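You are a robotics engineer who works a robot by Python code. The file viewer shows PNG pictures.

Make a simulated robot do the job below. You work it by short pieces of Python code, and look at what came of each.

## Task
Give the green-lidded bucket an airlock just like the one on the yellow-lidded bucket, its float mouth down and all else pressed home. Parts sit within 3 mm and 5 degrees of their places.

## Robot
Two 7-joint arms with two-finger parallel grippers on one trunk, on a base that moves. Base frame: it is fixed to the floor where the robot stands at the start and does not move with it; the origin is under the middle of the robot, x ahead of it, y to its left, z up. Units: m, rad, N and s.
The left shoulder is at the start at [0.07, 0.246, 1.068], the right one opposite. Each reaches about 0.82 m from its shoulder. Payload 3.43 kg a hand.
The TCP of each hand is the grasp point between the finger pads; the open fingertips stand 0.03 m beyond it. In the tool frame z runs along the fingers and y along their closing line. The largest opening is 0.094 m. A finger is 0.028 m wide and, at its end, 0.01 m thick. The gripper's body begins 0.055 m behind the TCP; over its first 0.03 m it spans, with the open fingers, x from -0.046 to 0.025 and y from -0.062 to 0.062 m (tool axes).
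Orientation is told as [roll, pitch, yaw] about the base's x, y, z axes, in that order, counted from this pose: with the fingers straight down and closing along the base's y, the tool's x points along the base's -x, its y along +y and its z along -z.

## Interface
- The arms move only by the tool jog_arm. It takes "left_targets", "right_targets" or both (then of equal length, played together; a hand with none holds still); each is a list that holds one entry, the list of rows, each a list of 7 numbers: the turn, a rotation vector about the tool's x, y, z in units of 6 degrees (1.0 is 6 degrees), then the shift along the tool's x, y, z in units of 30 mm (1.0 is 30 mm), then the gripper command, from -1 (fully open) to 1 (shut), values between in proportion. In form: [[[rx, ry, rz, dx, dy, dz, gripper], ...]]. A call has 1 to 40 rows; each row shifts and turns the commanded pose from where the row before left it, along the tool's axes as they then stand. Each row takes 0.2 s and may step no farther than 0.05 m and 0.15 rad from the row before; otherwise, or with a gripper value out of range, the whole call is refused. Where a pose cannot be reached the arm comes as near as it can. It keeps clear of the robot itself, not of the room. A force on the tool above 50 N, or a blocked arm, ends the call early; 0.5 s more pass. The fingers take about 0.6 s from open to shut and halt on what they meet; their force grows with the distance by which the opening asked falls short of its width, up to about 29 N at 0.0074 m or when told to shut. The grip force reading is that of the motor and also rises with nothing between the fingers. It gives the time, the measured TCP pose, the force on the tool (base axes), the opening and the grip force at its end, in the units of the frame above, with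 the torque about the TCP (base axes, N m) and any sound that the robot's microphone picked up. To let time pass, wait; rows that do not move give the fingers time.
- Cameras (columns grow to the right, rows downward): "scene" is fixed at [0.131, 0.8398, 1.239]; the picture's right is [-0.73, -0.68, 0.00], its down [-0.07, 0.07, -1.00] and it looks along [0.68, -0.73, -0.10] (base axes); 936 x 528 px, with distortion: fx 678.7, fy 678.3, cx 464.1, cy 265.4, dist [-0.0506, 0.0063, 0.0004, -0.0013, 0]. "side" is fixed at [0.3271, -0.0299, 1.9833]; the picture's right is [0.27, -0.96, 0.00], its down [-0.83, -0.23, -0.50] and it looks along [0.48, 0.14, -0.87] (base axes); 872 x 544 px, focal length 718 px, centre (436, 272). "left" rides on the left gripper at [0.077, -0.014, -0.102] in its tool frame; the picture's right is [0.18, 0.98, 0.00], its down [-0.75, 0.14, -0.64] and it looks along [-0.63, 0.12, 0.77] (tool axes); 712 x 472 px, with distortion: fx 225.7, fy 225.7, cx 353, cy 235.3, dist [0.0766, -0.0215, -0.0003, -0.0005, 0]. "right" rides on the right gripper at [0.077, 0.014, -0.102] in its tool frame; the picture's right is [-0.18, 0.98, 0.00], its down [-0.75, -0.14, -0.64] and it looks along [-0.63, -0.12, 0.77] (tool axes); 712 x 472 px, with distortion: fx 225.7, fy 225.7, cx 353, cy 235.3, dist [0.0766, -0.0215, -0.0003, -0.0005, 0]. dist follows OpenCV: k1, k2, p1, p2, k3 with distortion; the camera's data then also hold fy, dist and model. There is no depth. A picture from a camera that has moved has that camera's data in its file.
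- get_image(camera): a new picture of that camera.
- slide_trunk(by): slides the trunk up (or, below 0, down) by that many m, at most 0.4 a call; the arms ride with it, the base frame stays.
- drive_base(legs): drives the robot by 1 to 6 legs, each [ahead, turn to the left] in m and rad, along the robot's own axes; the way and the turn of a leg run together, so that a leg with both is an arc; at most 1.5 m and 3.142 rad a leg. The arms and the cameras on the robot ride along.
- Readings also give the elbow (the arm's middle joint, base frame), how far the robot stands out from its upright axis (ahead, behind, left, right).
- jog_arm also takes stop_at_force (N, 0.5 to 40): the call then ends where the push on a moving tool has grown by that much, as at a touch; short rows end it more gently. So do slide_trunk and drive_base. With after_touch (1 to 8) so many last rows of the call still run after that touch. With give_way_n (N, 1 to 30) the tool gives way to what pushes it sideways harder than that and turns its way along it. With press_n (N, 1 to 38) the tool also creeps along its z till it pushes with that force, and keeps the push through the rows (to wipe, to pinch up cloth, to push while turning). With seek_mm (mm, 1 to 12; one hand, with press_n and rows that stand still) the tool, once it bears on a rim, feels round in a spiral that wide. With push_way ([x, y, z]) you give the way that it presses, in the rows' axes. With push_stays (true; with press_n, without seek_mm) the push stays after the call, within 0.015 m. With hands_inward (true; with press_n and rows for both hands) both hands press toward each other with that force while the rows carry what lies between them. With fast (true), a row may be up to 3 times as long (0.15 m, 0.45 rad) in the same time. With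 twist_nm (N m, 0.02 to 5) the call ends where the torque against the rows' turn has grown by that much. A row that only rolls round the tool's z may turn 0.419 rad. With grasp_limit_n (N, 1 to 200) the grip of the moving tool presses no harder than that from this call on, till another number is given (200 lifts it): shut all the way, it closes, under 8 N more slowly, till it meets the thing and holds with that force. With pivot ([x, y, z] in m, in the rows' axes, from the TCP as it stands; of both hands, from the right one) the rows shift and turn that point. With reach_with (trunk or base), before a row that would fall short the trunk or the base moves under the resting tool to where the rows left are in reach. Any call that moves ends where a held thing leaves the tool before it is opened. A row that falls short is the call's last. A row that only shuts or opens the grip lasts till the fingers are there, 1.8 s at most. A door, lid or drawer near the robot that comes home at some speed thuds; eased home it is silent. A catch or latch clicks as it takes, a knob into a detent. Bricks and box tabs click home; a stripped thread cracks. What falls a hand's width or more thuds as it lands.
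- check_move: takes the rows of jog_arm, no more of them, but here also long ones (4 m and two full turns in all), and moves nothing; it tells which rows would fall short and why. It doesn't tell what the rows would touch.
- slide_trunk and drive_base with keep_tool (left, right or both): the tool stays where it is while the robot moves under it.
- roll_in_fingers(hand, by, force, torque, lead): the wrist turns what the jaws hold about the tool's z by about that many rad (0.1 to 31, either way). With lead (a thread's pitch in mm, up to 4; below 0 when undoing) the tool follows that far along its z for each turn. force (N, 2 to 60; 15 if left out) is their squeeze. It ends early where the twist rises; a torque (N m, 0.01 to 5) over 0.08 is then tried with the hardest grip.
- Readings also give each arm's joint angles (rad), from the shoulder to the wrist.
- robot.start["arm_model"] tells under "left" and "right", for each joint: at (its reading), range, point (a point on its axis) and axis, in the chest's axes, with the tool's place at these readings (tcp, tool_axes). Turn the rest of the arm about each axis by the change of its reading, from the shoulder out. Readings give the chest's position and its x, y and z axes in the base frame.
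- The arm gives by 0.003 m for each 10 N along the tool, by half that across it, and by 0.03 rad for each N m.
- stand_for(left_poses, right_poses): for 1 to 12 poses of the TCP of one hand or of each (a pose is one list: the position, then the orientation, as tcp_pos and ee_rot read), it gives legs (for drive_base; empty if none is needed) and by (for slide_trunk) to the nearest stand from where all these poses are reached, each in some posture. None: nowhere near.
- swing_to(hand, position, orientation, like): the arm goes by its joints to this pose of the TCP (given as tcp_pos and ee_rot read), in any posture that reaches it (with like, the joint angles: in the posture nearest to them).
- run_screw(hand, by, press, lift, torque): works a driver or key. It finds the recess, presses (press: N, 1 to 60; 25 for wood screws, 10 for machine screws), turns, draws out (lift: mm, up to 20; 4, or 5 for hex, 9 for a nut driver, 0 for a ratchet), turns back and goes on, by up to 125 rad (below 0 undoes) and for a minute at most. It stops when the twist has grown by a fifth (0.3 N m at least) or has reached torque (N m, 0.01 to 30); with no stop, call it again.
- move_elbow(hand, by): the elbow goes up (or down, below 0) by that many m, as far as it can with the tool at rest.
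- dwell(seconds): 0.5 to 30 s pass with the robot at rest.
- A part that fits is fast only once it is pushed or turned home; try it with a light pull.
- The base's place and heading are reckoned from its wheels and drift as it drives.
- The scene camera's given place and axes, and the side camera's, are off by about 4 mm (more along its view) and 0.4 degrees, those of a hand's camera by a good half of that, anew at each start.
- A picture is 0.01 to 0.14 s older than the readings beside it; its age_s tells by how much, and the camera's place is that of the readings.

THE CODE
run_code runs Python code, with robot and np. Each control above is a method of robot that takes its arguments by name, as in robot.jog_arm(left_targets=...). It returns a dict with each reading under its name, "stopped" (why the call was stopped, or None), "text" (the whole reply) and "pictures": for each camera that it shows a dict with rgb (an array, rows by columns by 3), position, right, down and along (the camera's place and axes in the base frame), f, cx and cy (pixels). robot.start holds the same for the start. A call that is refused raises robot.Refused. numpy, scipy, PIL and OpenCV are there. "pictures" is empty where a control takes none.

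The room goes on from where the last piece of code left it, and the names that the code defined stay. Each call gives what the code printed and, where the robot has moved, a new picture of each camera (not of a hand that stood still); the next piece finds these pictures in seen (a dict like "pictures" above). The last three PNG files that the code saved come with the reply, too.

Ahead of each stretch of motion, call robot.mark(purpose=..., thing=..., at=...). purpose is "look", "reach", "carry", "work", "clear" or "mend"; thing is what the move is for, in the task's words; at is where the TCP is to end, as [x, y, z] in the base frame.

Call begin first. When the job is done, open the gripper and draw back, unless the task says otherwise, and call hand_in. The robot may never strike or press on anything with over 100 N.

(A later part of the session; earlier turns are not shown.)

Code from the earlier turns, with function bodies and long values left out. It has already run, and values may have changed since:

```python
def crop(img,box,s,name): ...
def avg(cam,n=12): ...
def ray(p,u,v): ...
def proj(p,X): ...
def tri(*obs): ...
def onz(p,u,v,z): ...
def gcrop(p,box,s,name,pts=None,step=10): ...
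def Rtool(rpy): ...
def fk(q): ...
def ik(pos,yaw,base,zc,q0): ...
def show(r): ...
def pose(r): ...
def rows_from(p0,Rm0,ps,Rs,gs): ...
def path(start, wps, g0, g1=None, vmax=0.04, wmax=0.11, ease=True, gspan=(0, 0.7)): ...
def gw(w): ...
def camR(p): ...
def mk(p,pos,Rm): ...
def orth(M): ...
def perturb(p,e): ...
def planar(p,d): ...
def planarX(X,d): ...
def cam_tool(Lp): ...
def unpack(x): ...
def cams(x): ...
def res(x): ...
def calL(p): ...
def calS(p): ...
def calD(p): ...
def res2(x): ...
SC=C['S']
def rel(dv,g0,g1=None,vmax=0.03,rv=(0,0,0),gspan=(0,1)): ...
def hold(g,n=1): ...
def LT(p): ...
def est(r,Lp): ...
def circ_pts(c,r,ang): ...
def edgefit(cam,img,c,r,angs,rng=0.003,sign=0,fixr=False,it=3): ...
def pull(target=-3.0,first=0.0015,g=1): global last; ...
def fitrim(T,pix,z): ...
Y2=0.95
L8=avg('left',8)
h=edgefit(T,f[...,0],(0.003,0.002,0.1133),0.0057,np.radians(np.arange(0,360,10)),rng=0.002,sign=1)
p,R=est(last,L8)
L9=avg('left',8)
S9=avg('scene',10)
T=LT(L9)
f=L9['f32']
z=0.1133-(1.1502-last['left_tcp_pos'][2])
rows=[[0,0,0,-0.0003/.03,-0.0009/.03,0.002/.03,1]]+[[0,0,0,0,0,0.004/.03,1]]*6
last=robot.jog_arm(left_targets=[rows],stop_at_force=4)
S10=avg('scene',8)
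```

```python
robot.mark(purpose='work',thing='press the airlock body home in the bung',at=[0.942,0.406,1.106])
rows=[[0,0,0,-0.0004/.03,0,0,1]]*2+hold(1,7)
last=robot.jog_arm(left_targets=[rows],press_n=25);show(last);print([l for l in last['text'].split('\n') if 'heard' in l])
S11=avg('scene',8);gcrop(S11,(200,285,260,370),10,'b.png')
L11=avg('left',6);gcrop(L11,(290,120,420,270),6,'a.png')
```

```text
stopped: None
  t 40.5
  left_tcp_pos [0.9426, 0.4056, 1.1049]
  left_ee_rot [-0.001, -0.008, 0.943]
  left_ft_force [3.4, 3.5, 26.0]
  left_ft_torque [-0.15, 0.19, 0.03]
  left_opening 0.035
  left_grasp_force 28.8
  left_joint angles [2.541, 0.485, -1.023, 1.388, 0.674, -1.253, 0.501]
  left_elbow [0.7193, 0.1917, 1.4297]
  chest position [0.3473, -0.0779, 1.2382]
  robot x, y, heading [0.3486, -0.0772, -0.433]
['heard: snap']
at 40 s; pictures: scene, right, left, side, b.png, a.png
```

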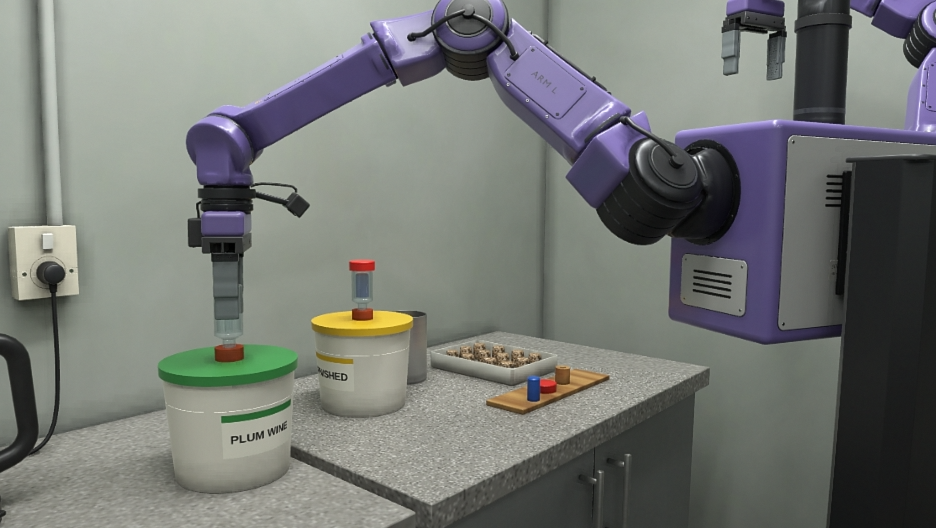

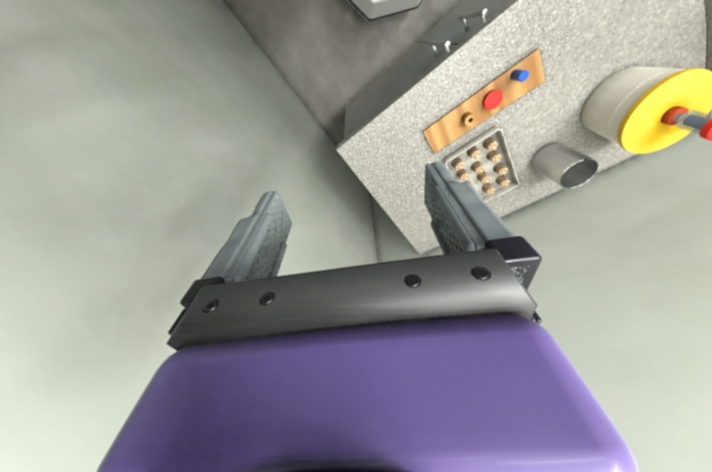

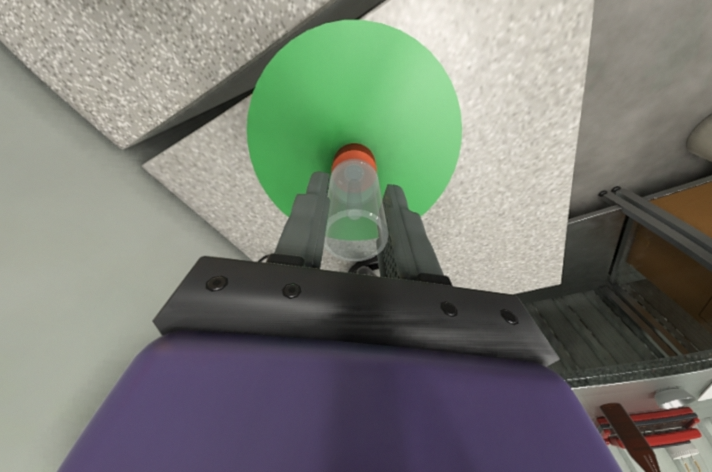

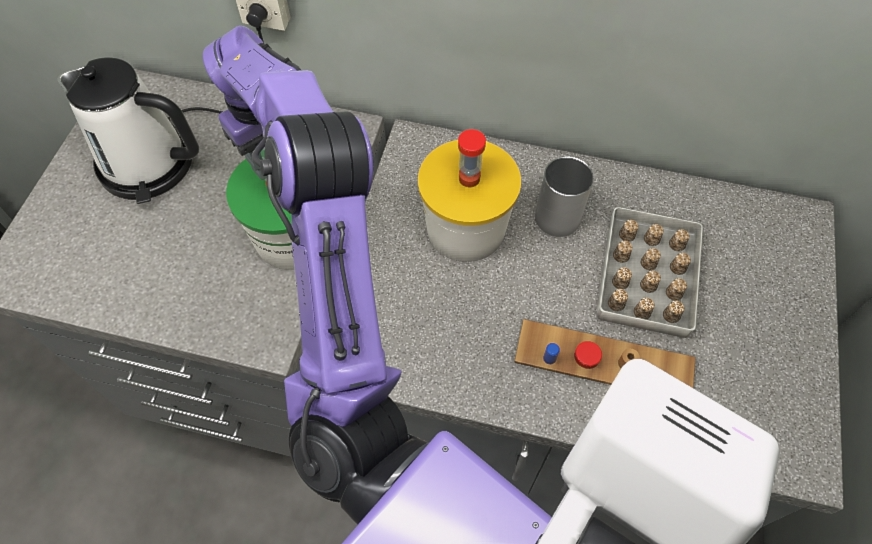

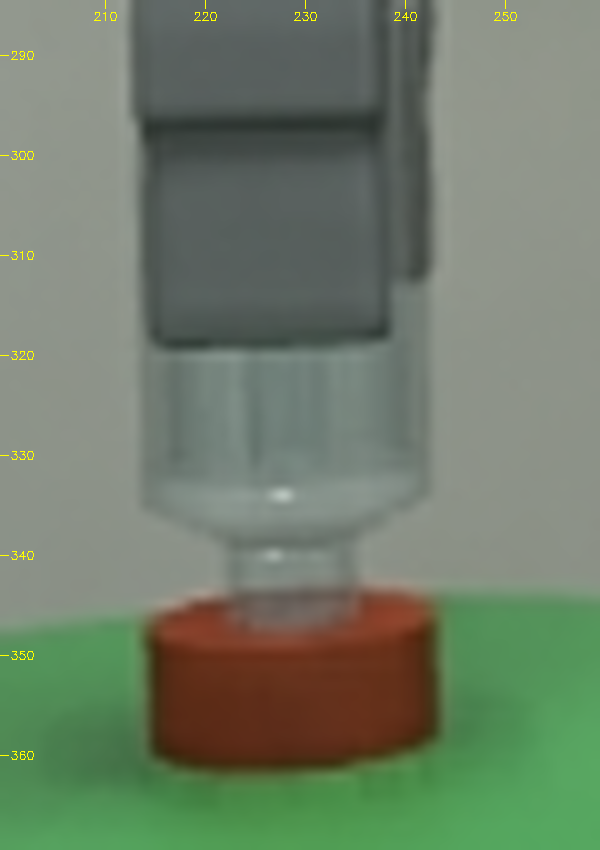

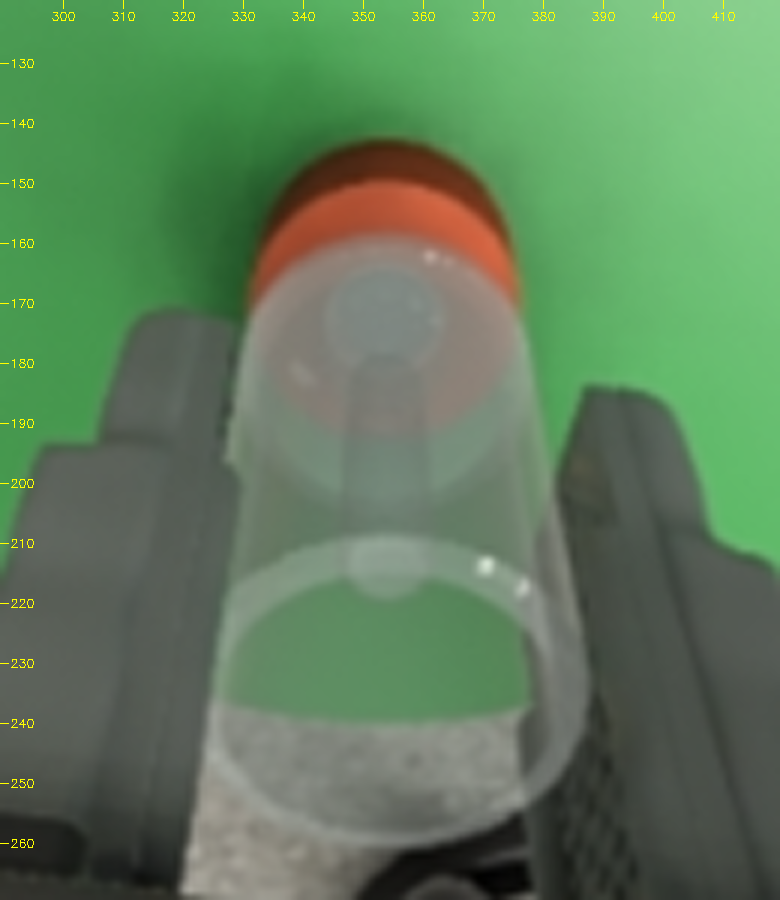

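```python
def pull(target=-3.0,first=0.011,g=1):
    global last
    step=first;tot=0;z0=last['left_tcp_pos'][2]
    for i in range(4):
        n=max(1,int(np.ceil(step/0.004)))
        last=robot.jog_arm(left_targets=[[[0,0,0,0,0,-step/n/.03,g]]*n]);tot+=step
        fz=last['left_ft_force'][2];print(round(tot,4),last['left_ft_force'],last['left_tcp_pos'],last['left_ee_rot'],last['stopped'],[l for l in last['text'].split('\n') if 'heard' in l])
        if fz<target+0.8 or last['stopped'] or last['left_tcp_pos'][2]>z0+0.0015: break
        step=max(0.0008,(fz-target)*0.00045)
    return last['left_ft_force'][2]<target+0.8 and last['left_tcp_pos'][2]<z0+0.0015
robot.mark(purpose='work',thing='light pull to check the airlock body',at=[0.9426,0.4056,1.106])
ok=pull(first=0.012);print(ok)
```

```text
0.012 [1.0, 0.9, 0.4] [0.9428, 0.406, 1.1049] [-0.002, -0.002, 0.945] None []
0.0135 [1.7, 1.6, 0.1] [0.9428, 0.406, 1.1049] [-0.002, -0.002, 0.945] None []
0.0149 [0.9, -0.5, -4.4] [0.9428, 0.4061, 1.1049] [-0.002, 0.0, 0.945] None []
True
at 42 s; pictures: scene, right, side
```

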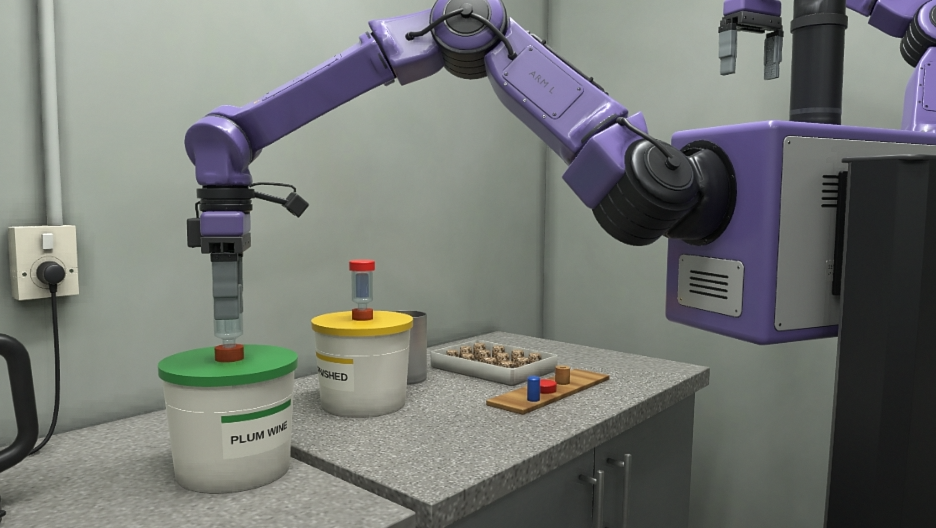

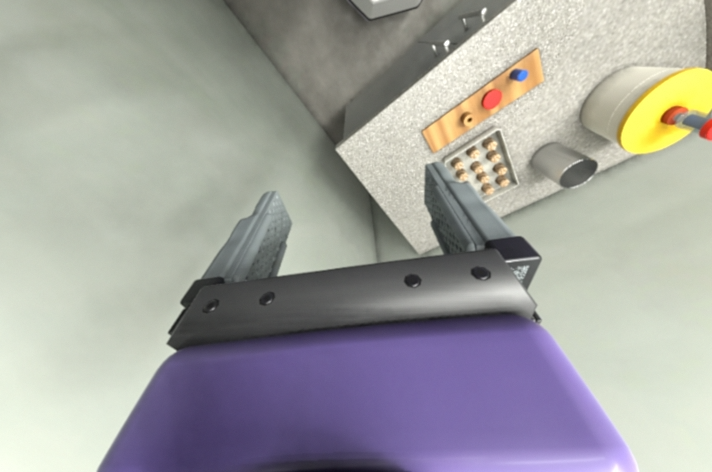

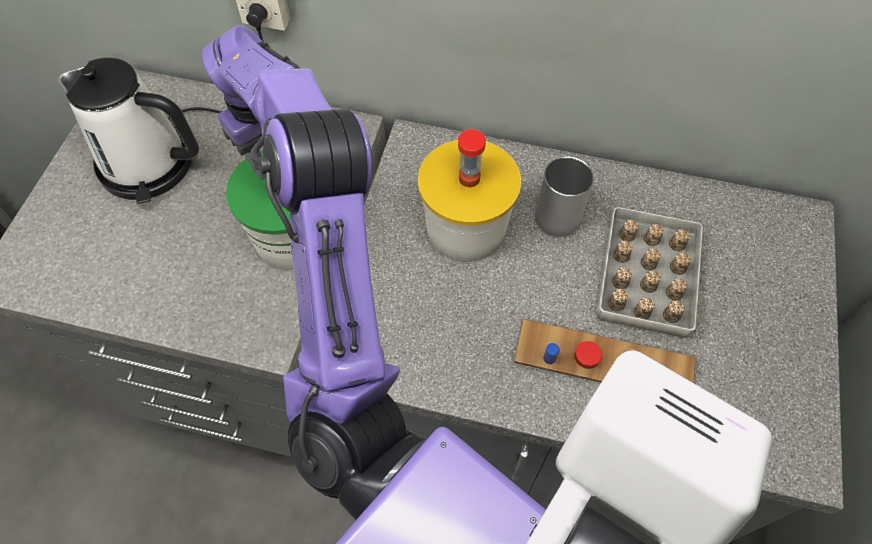

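```python
robot.mark(purpose='clear',thing='clear airlock body',at=[0.9425,0.405,1.16])
last=robot.jog_arm(left_targets=[[[0,0,0,0,0,0.0015/.03,gw(0.06)]]+hold(gw(0.06))]);print(last['left_opening'],last['left_ft_force'],last['left_tcp_pos'],last['left_ee_rot'])
st=(np.array(last['left_tcp_pos']),Rtool([-0.002,-0.003,0.946]))
rows=path(st,[((0.9415,0.404,1.15),(0,0,0.945)),((0.915,0.34,1.168),(0,0,0.82)),((0.85,0.06,1.09),(0,0,0.0)),((0.826,-0.07,1.01),(0,0,-0.45)),((0.8225,-0.0908,0.975),(0,0,-0.5))],gw(0.06),gw(0.048),vmax=0.042,gspan=(0.4,0.8))
print(len(rows),robot.check_move(left_targets=[rows])['text'])
robot.mark(purpose='reach',thing='blue float',at=[0.8225,-0.0908,0.975])
last=robot.jog_arm(left_targets=[rows]);show(last)
L12=avg('left',8);S12=avg('scene',10)
gcrop(L12,(290,110,420,240),7,'a.png');gcrop(S12,(490,320,580,410),9,'b.png');gcrop(S12,(190,270,270,375),9,'c.png')
print(cam_tool(L12)[0])
```

```text
0.0602 [-0.3, -0.5, 1.2] [0.9433, 0.4064, 1.1067] [-0.003, 0.001, 0.944]
18 every row is in reach
stopped: None
  t 46.8
  left_tcp_pos [0.8213, -0.0936, 0.9748]
  left_ee_rot [0.0, 0.004, -0.497]
  left_ft_force [-0.7, 0.1, -0.3]
  left_ft_torque [0.02, -0.01, -0.03]
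  left_opening 0.0478
  left_grasp_force 0.0
  left_joint angles [2.527, -0.246, 0.065, 2.051, 0.501, -0.56, -0.038]
  left_elbow [0.6541, -0.0301, 1.45]
  chest position [0.3492, -0.0759, 1.2362]
  robot x, y, heading [0.3486, -0.0772, -0.433]
[ 0.8209888  -0.09364941  0.97645359]
at 47 s; pictures: scene, left, side, a.png, b.png, c.png
```

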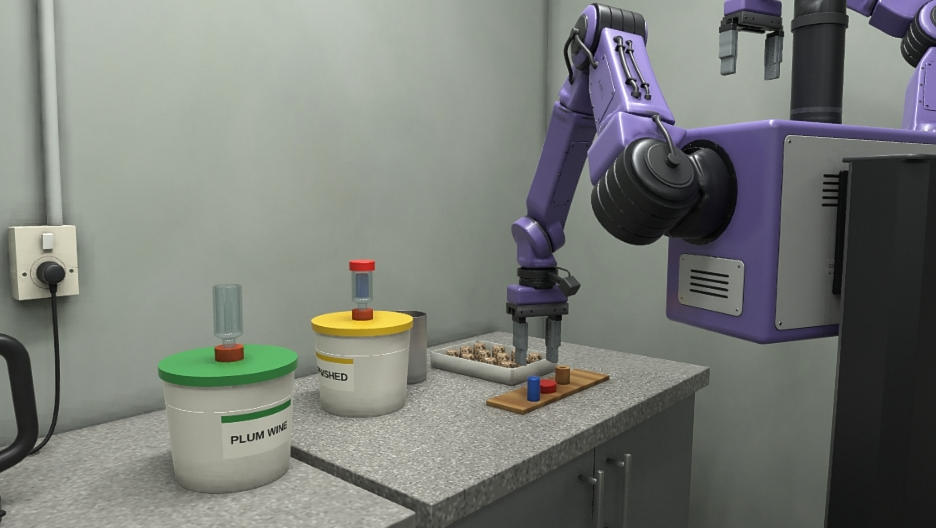

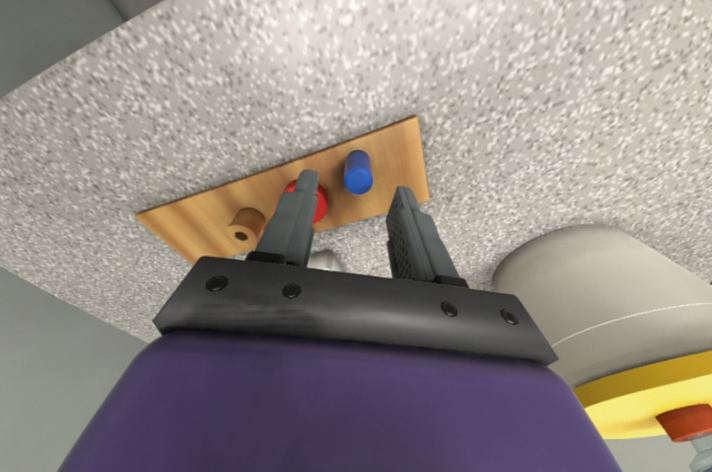

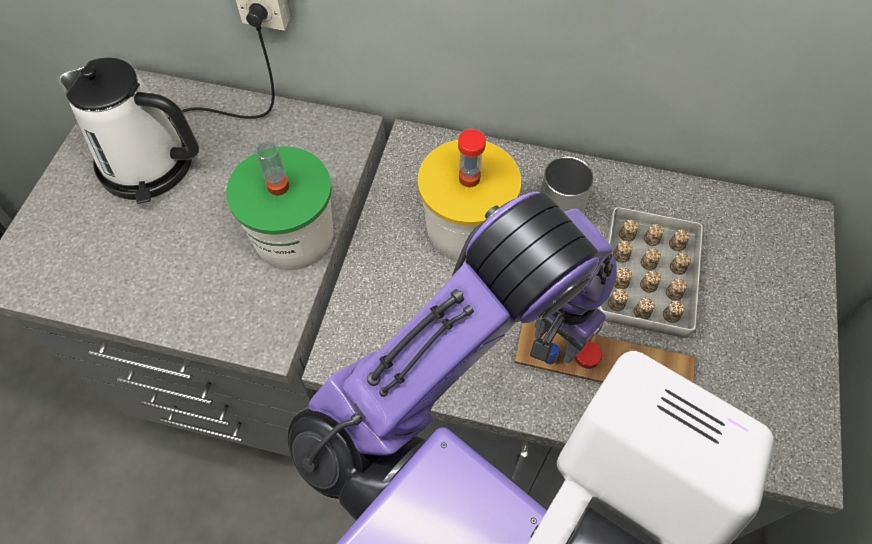

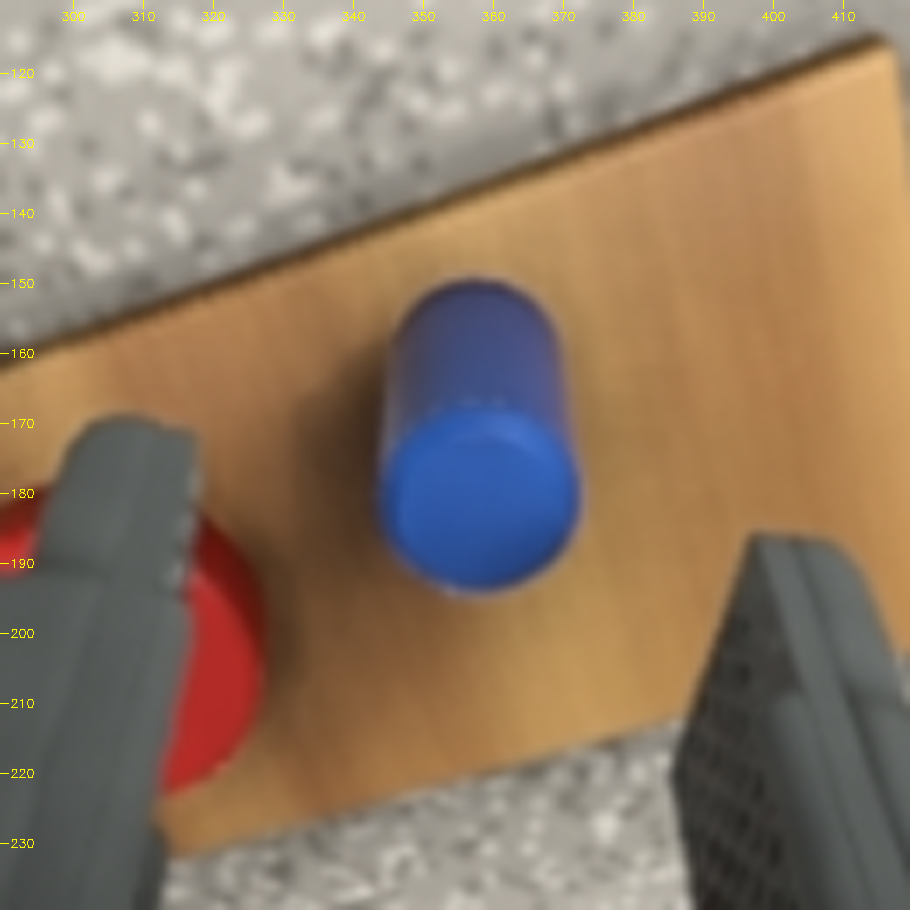

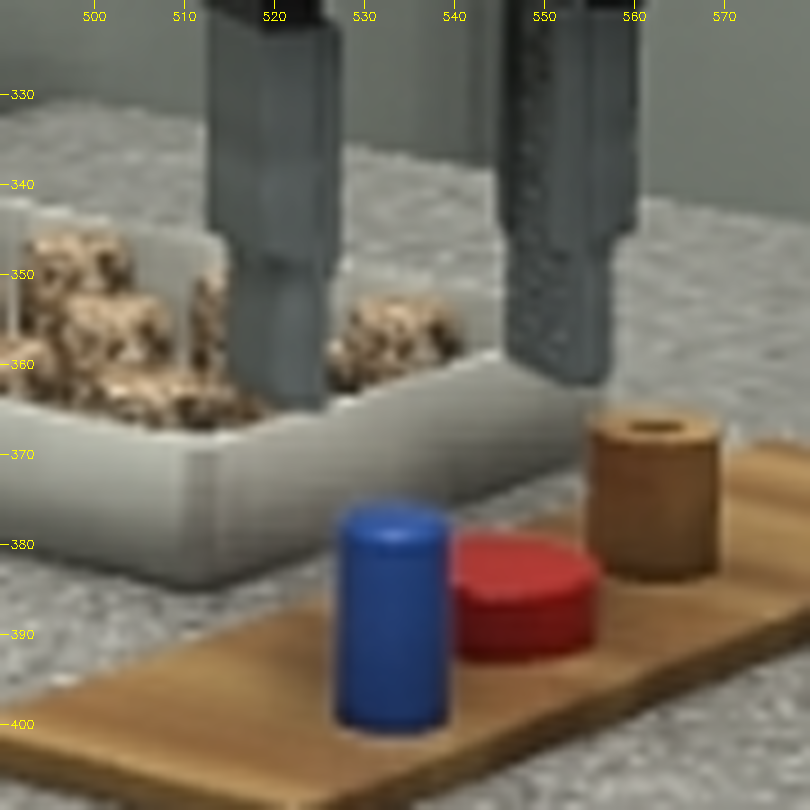

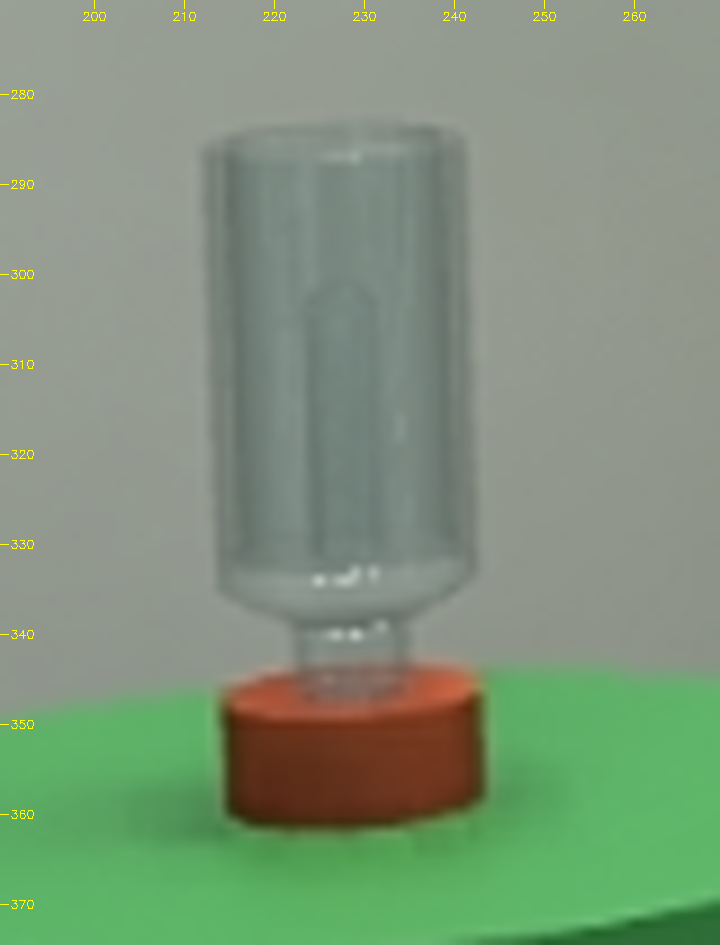

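```python
T=LT(L12);f=L12['f32'];Bl=f[...,2]-f[...,0]
print('base',edgefit(T,Bl,(0,0.003,0.0965),0.0107,np.radians(np.arange(-70,71,6)),rng=0.003,sign=-1))
print('top',edgefit(T,Bl,(0,0.003,0.0575),0.0107,np.radians(np.arange(100,261,6)),rng=0.003,sign=-1))
p,R=est(last,L12)
print(proj(SC,np.array([p+R@[0,0,0.0294],p+R@[0,0.003,0.056],p+R@[0,0.003,0.0965]])))
```

```text
base (array([-0.00225995,  0.00393127,  0.0965    ]), np.float64(0.010711973772694625), 2.8706359944518506e-05)
top (array([-0.00171633,  0.00366721,  0.0575    ]), np.float64(0.010722141743058713), 4.3167194369976916e-05)
[[535.97507838 362.46634091]
 [534.1281121  377.72373805]
 [533.7342805  400.58306353]]
at 47 s; pictures: none, as the robot has not moved
```

```python
robot.mark(purpose='reach',thing='blue float',at=[0.8245,-0.091,0.938])
rows=[[0,0,0,-0.0014/.03,0.0027/.03,0.014/.03,gw(0.043)],[0,0,0,-0.0005/.03,0.0009/.03,0.016/.03,gw(0.038)],[0,0,0,0,0,0.0073/.03,gw(0.034)]]+hold(gw(0.034))+hold(1,2)
last=robot.jog_arm(left_targets=[rows],grasp_limit_n=12);show(last)
L13=avg('left',8);S13=avg('scene',8)
gcrop(L13,(300,140,410,250),8,'a.png');gcrop(S13,(500,345,570,410),11,'b.png')
```

```text
stopped: None
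  t 49.2
  left_tcp_pos [0.8255, -0.0895, 0.9387]
  left_ee_rot [0.0, 0.004, -0.497]
  left_ft_force [0.6, 0.4, -0.1]
  left_ft_torque [0.0, -0.02, 0.02]
  left_opening 0.0214
  left_grasp_force 10.4
  left_joint angles [2.403, -0.23, 0.049, 2.009, 0.478, -0.466, -0.08]
  left_elbow [0.6825, -0.0313, 1.4274]
  chest position [0.3488, -0.0762, 1.2362]
  robot x, y, heading [0.3486, -0.0772, -0.433]
at 49 s; pictures: scene, left, side, a.png, b.png
```

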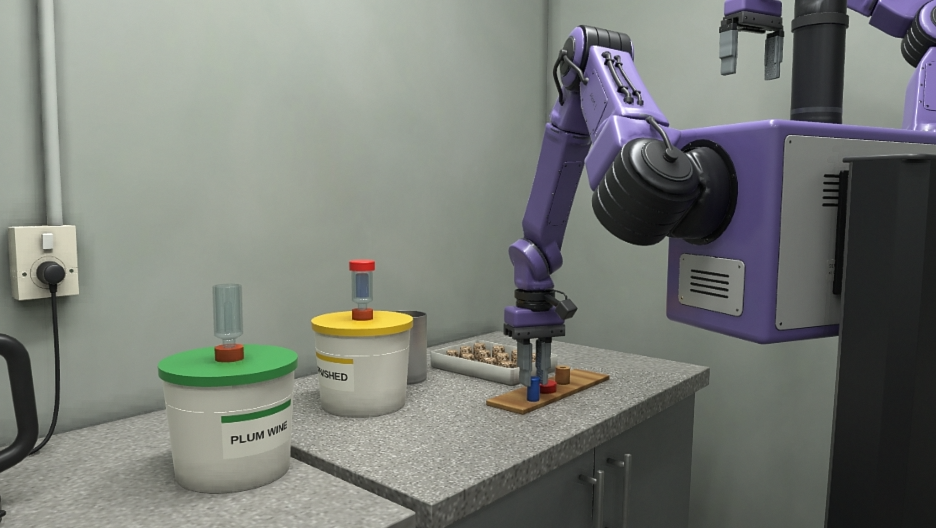

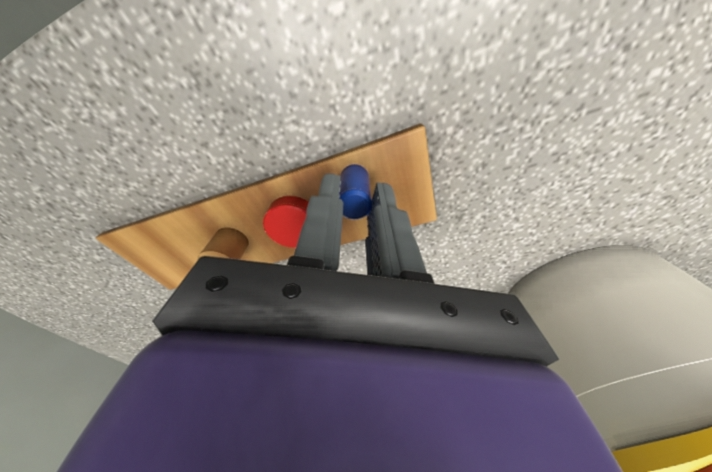

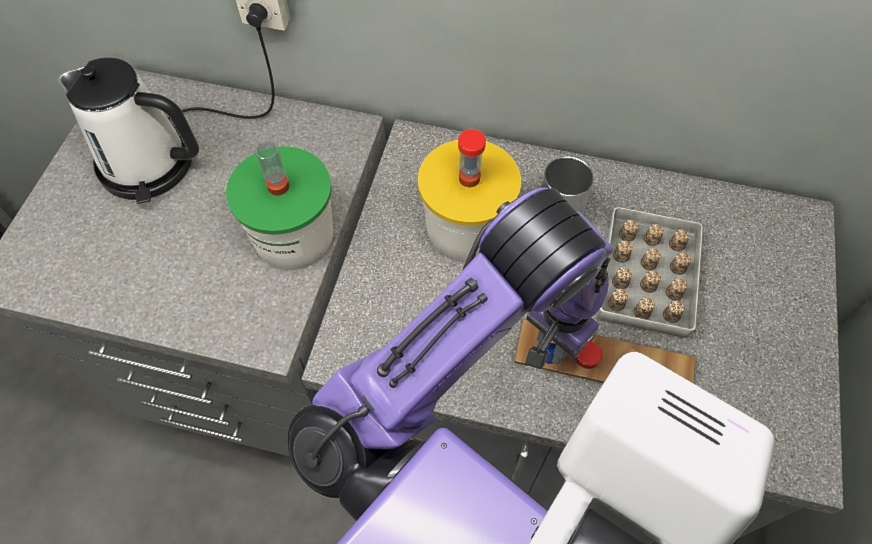

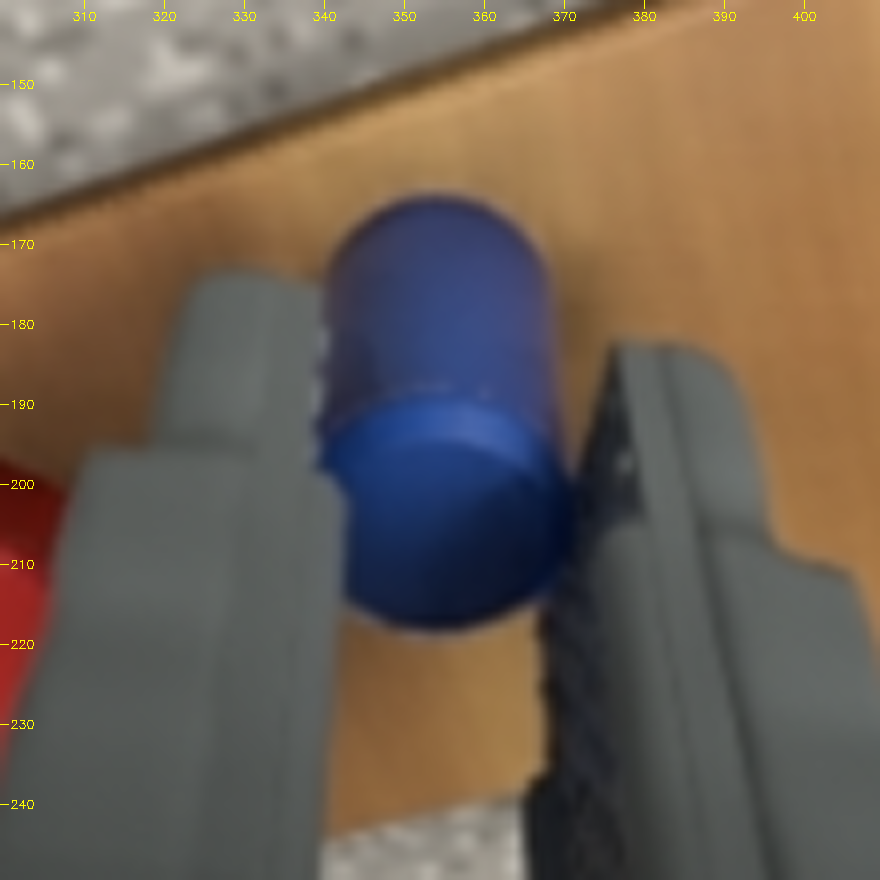

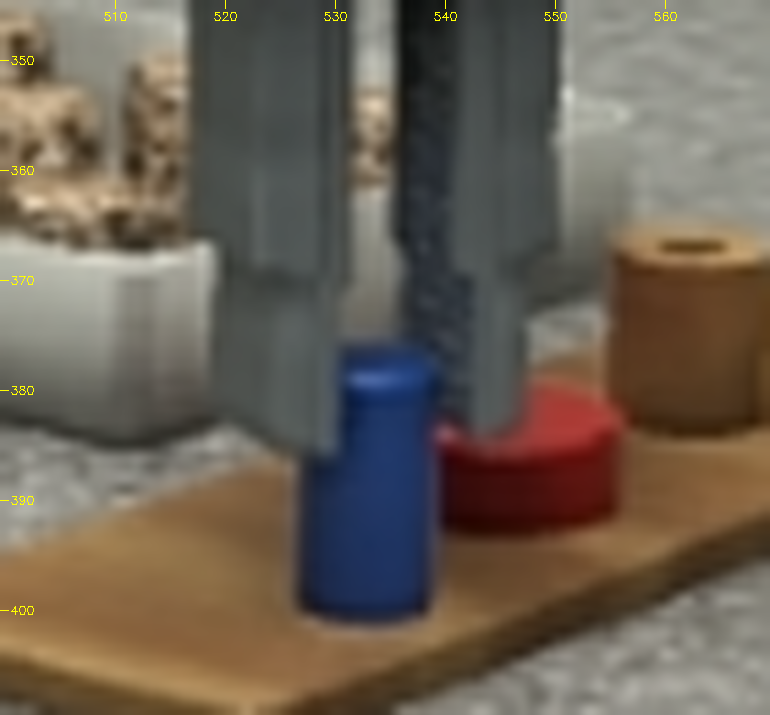

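```python
rows=path(est(last,L13),[((0.826,-0.085,0.985),(0,0,-0.48)),((0.855,0.08,1.12),(0,0,0.05)),((0.915,0.32,1.205),(0,0,0.75)),((0.9415,0.4062,1.192),(0,0,Y2))],1,vmax=0.04)
print(len(rows),robot.check_move(left_targets=[rows])['text'])
robot.mark(purpose='carry',thing='blue float to the airlock body',at=[0.9415,0.4062,1.192])
last=robot.jog_arm(left_targets=[rows]);show(last)
L14=avg('left',8);S14=avg('scene',10)
gcrop(L14,(300,110,410,240),7,'a.png');gcrop(S14,(190,225,270,360),7,'b.png')
print(cam_tool(L14)[0])
```

```text
18 every row is in reach
stopped: None
  t 53.4
  left_tcp_pos [0.9407, 0.4093, 1.1902]
  left_ee_rot [-0.005, 0.0, 0.947]
  left_ft_force [-0.2, -0.2, -0.3]
  left_ft_torque [0.02, -0.02, -0.01]
  left_opening 0.0214
  left_grasp_force 10.0
  left_joint angles [2.594, 0.394, -1.136, 1.299, 0.806, -1.52, 0.578]
  left_elbow [0.7042, 0.1787, 1.4518]
  chest position [0.3477, -0.0763, 1.2367]
  robot x, y, heading [0.3486, -0.0772, -0.433]
[0.94021348 0.40889088 1.19000201]
at 53 s; pictures: scene, left, side, a.png, b.png
```

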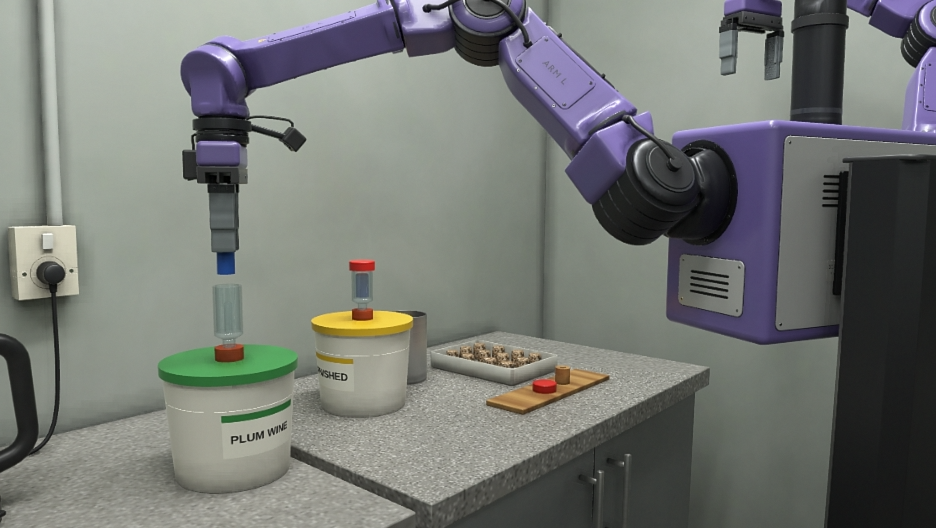

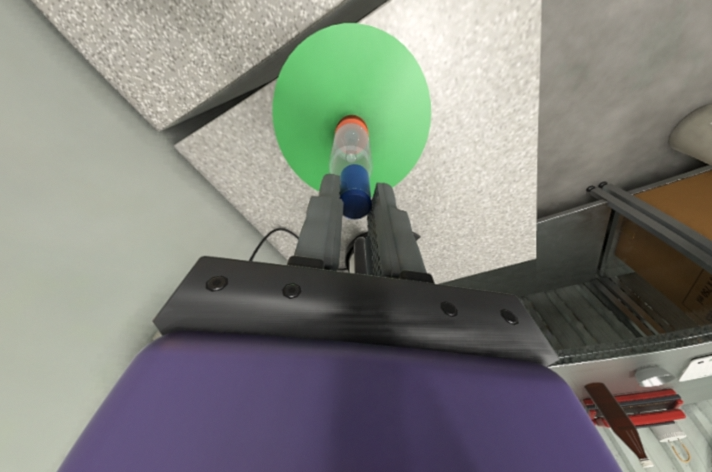

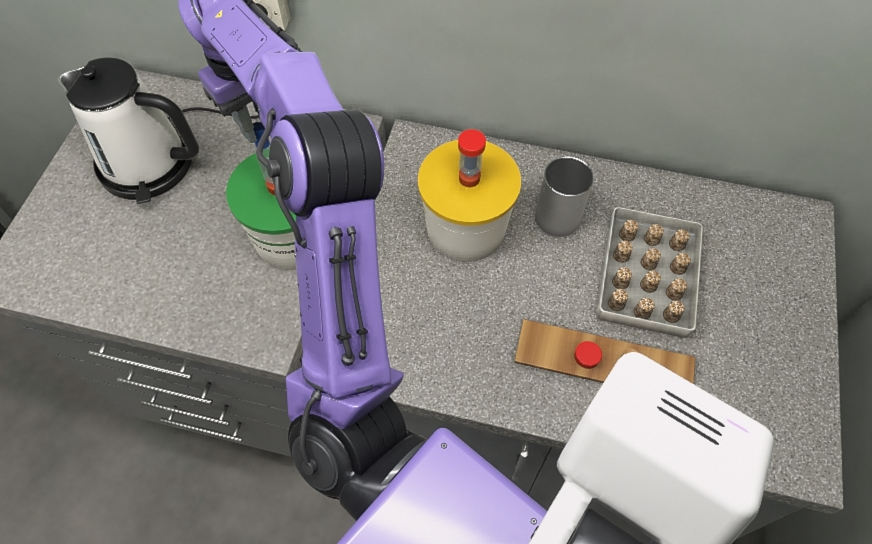

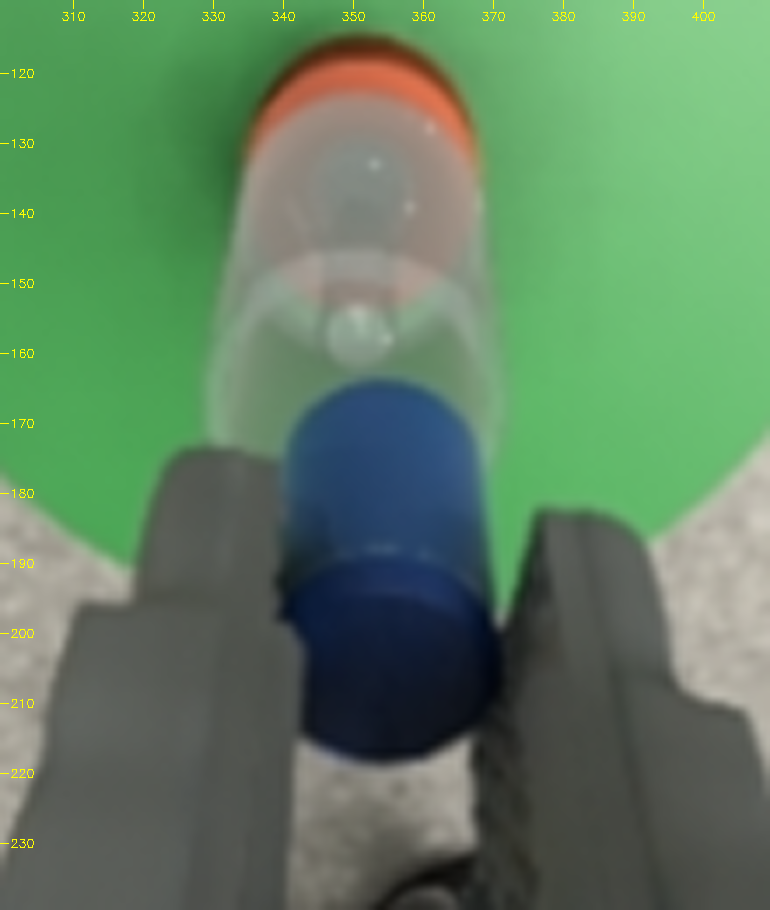

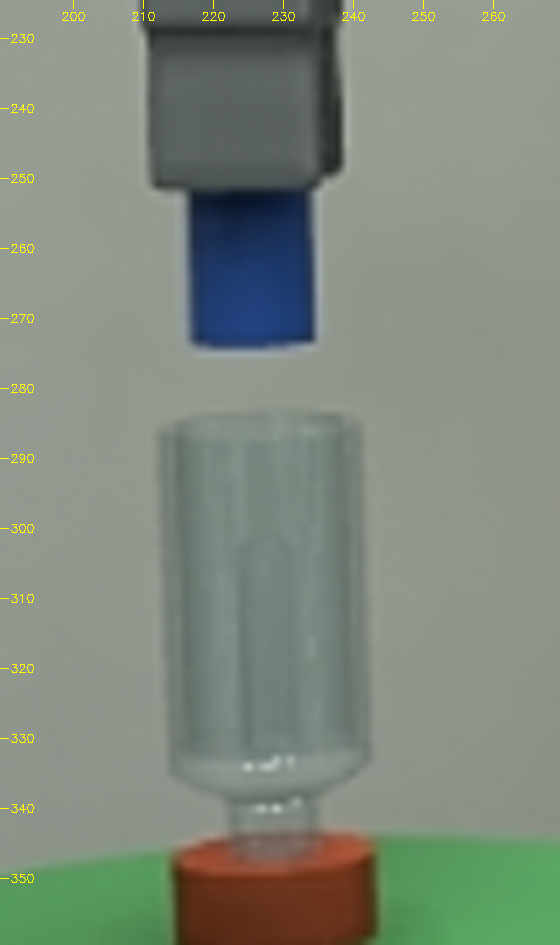

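```python
T=LT(L14);f=L14['f32'];Bl=f[...,2]-f[...,0]
print('float bottom',edgefit(T,Bl,(0,0.0,0.059),0.0107,np.radians(np.arange(-70,71,6)),rng=0.003,sign=-1))
print('rim',fitrim(T,[(329,166),(371.7,166),(351,145.3)],0.0745),'pipe',onz(T,350.7,157.5,0.0965))
print('bung',edgefit(T,f[...,0]-f[...,1],(0.0,-0.003,0.153),0.018,np.radians(np.arange(-70,71,6)),rng=0.002,sign=-1,fixr=True))
p,R=est(last,L14)
print(proj(SC,np.array([p+R@[0,0,0.0294],p+R@[0,0.0,0.059],p+R@[0,0,0.0745],p+R@[0.001,-0.003,0.0745]])))
```

```text
float bottom (array([0.00013   , 0.00017673, 0.059     ]), np.float64(0.01064818158943835), 1.70520372142699e-05)
rim [ 0.0008 -0.0029  0.0172] pipe [ 0.00036474 -0.00270275  0.0965    ]
bung (array([ 0.00298448, -0.00310708,  0.153     ]), 0.018, 0.0003186860413645007)
[[223.73985231 250.72641317]
 [224.47283676 273.96542362]
 [224.86470049 286.06367654]
 [226.01043016 285.71654941]]
at 53 s; pictures: none, as the robot has not moved
```

```python
robot.mark(purpose='carry',thing='blue float, mouth down, over the pipe in the airlock body',at=[0.942,0.4065,1.148])
rows=[[0,0,0,0.0004/.03,-0.002/.03,0.005/.03,1],[0,0,0,0.0001/.03,-0.0008/.03,0.005/.03,1]]+[[0,0,0,0,0,0.0045/.03,1]]*7
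last=robot.jog_arm(left_targets=[rows],stop_at_force=3);show(last)
L15=avg('left',6);S15=avg('scene',10)
gcrop(L15,(300,120,410,240),7,'a.png');gcrop(S15,(195,255,265,360),9,'b.png')
```

```text
stopped: None
  t 55.8
  left_tcp_pos [0.9425, 0.4043, 1.1498]
  left_ee_rot [-0.005, 0.002, 0.946]
  left_ft_force [0.5, 0.8, -0.6]
  left_ft_torque [0.02, 0.0, 0.01]
  left_opening 0.0214
  left_grasp_force 10.0
  left_joint angles [2.532, 0.405, -1.112, 1.36, 0.817, -1.407, 0.508]
  left_elbow [0.7192, 0.1732, 1.4413]
  chest position [0.348, -0.076, 1.2365]
  robot x, y, heading [0.3486, -0.0772, -0.433]
at 56 s; pictures: scene, left, side, a.png, b.png
```

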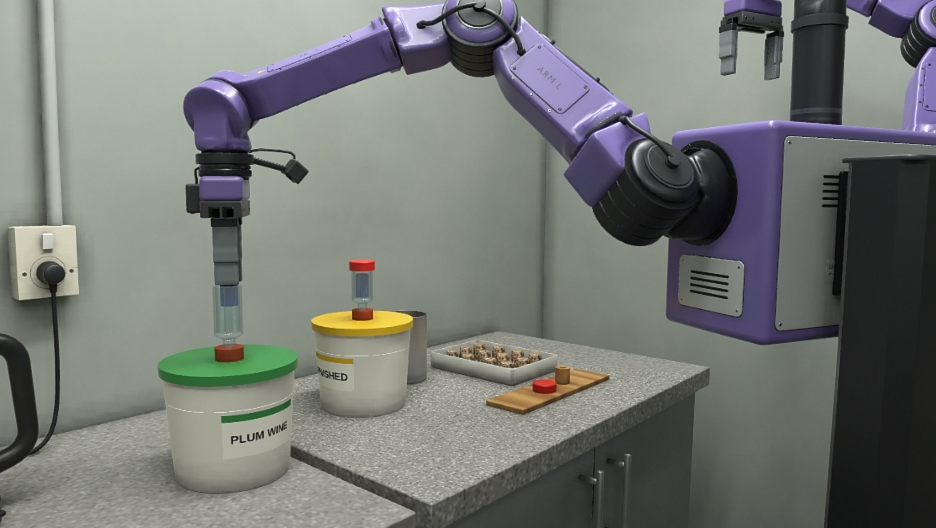

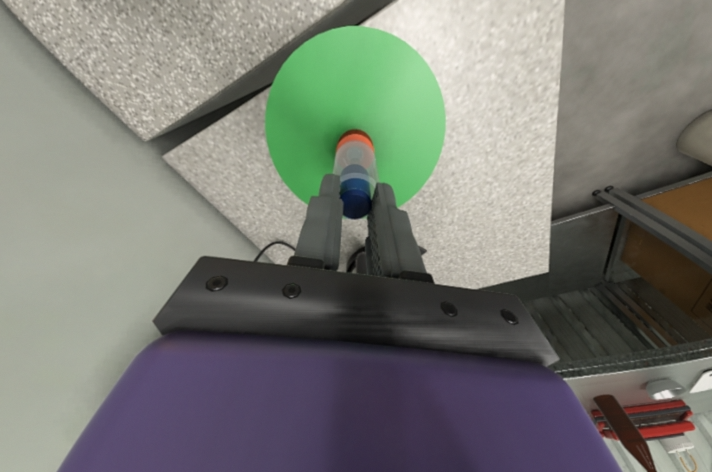

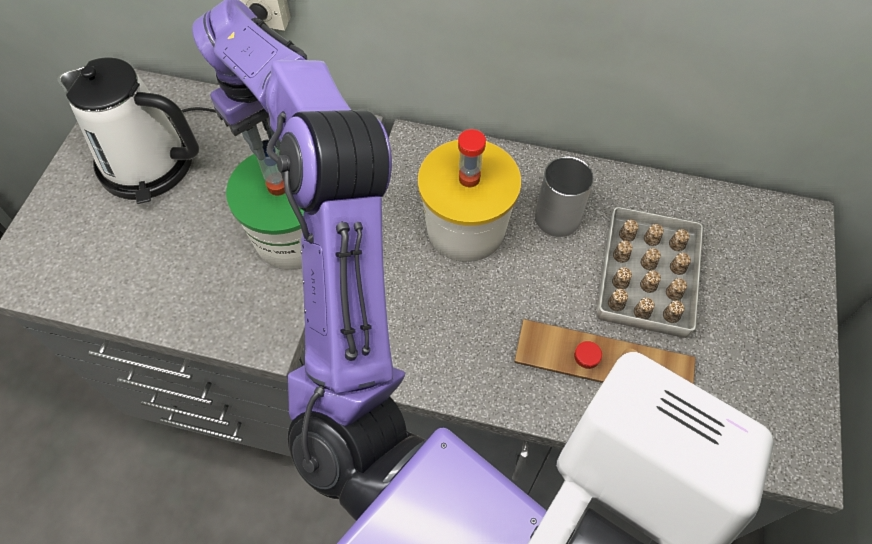

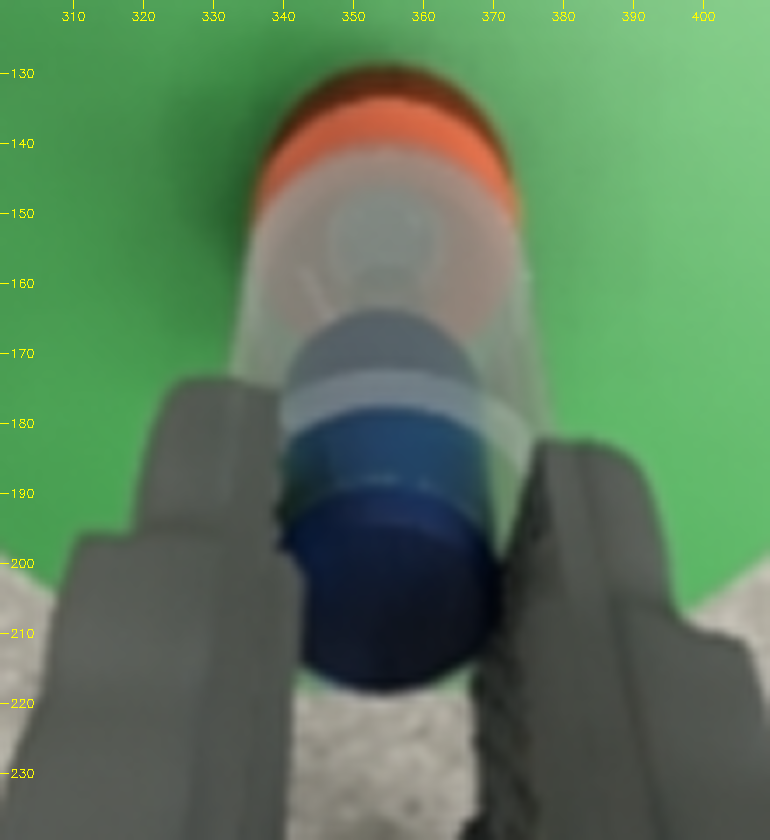

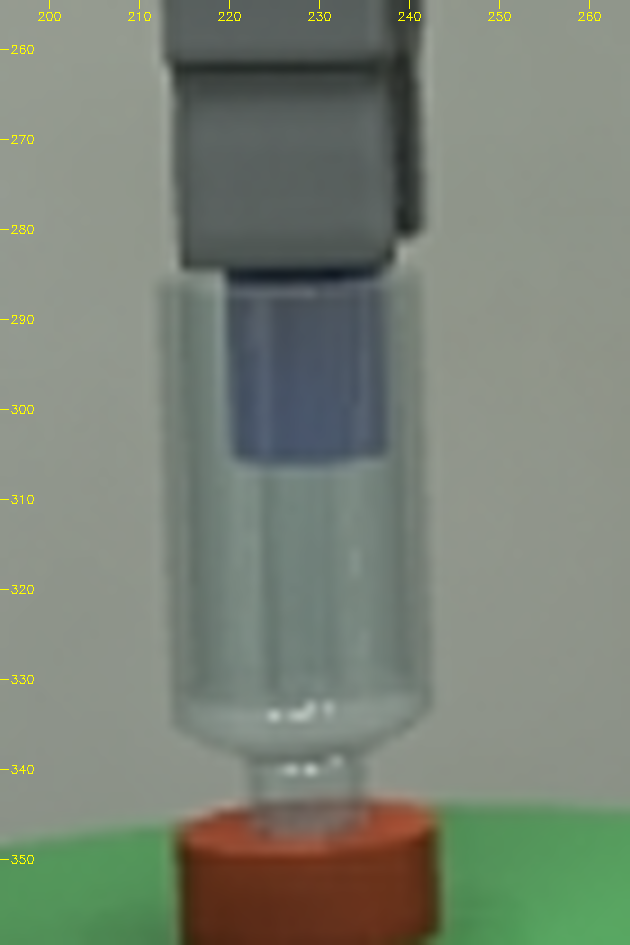

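```python
last=robot.jog_arm(left_targets=[[[0,0,0,-0.0018/.03,0.0002/.03,0.002/.03,1]]]);show(last)
L16=avg('left',6);S16=avg('scene',10)
gcrop(L16,(300,120,410,240),7,'a.png');gcrop(S16,(195,255,265,360),9,'b.png')
def edges_row(p,v0,v1,u0,u1,fn):
    prof=fn(p['f32'][v0:v1,u0:u1]).mean(0);g=np.gradient(prof)
    def pk(i):
        w=np.abs(g[i-1:i+2]);return u0+(w*np.arange(i-1,i+2)).sum()/w.sum()
    return pk(np.argmax(g)),pk(np.argmin(g))
for S in (S15,S16):
    a=edges_row(S,294,302,208,248,lambda f:f[...,2]-f[...,1]);print(a,np.mean(a))
T=LT(L16);f=L16['f32']
print('bung',edgefit(T,f[...,0]-f[...,1],(0.0,0,0.127),0.018,np.radians(np.arange(-70,71,6)),rng=0.002,sign=1,fixr=True))
print('lid',edgefit(T,f[...,1]-0.5*(f[...,0]+f[...,2]),(0,0,0.127),0.085,np.radians(np.r_[np.arange(-125,126,5)]),rng=0.006,sign=-1))
```

```text
stopped: None
  t 56.4
  left_tcp_pos [0.9427, 0.4072, 1.1471]
  left_ee_rot [-0.005, 0.002, 0.946]
  left_ft_force [0.1, 0.2, -0.1]
  left_ft_torque [0.01, 0.0, 0.03]
  left_opening 0.0214
  left_grasp_force 9.8
  left_joint angles [2.529, 0.412, -1.112, 1.354, 0.817, -1.407, 0.506]
  left_elbow [0.7216, 0.1782, 1.4389]
  chest position [0.348, -0.0759, 1.2365]
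  robot x, y, heading [0.3486, -0.0772, -0.433]
(np.float64(219.984888304862), np.float64(237.87343307723413)) 228.92916069104808
(np.float64(218.8830574145826), np.float64(236.05055946954)) 227.46680844206128
bung (array([0.   , 0.   , 0.127]), 0.018, 0.0)
lid (array([-0.00051321,  0.00083792,  0.127     ]), np.float64(0.08577202854247691), 9.18872006224064e-05)
at 56 s; pictures: scene, side, a.png, b.png
```

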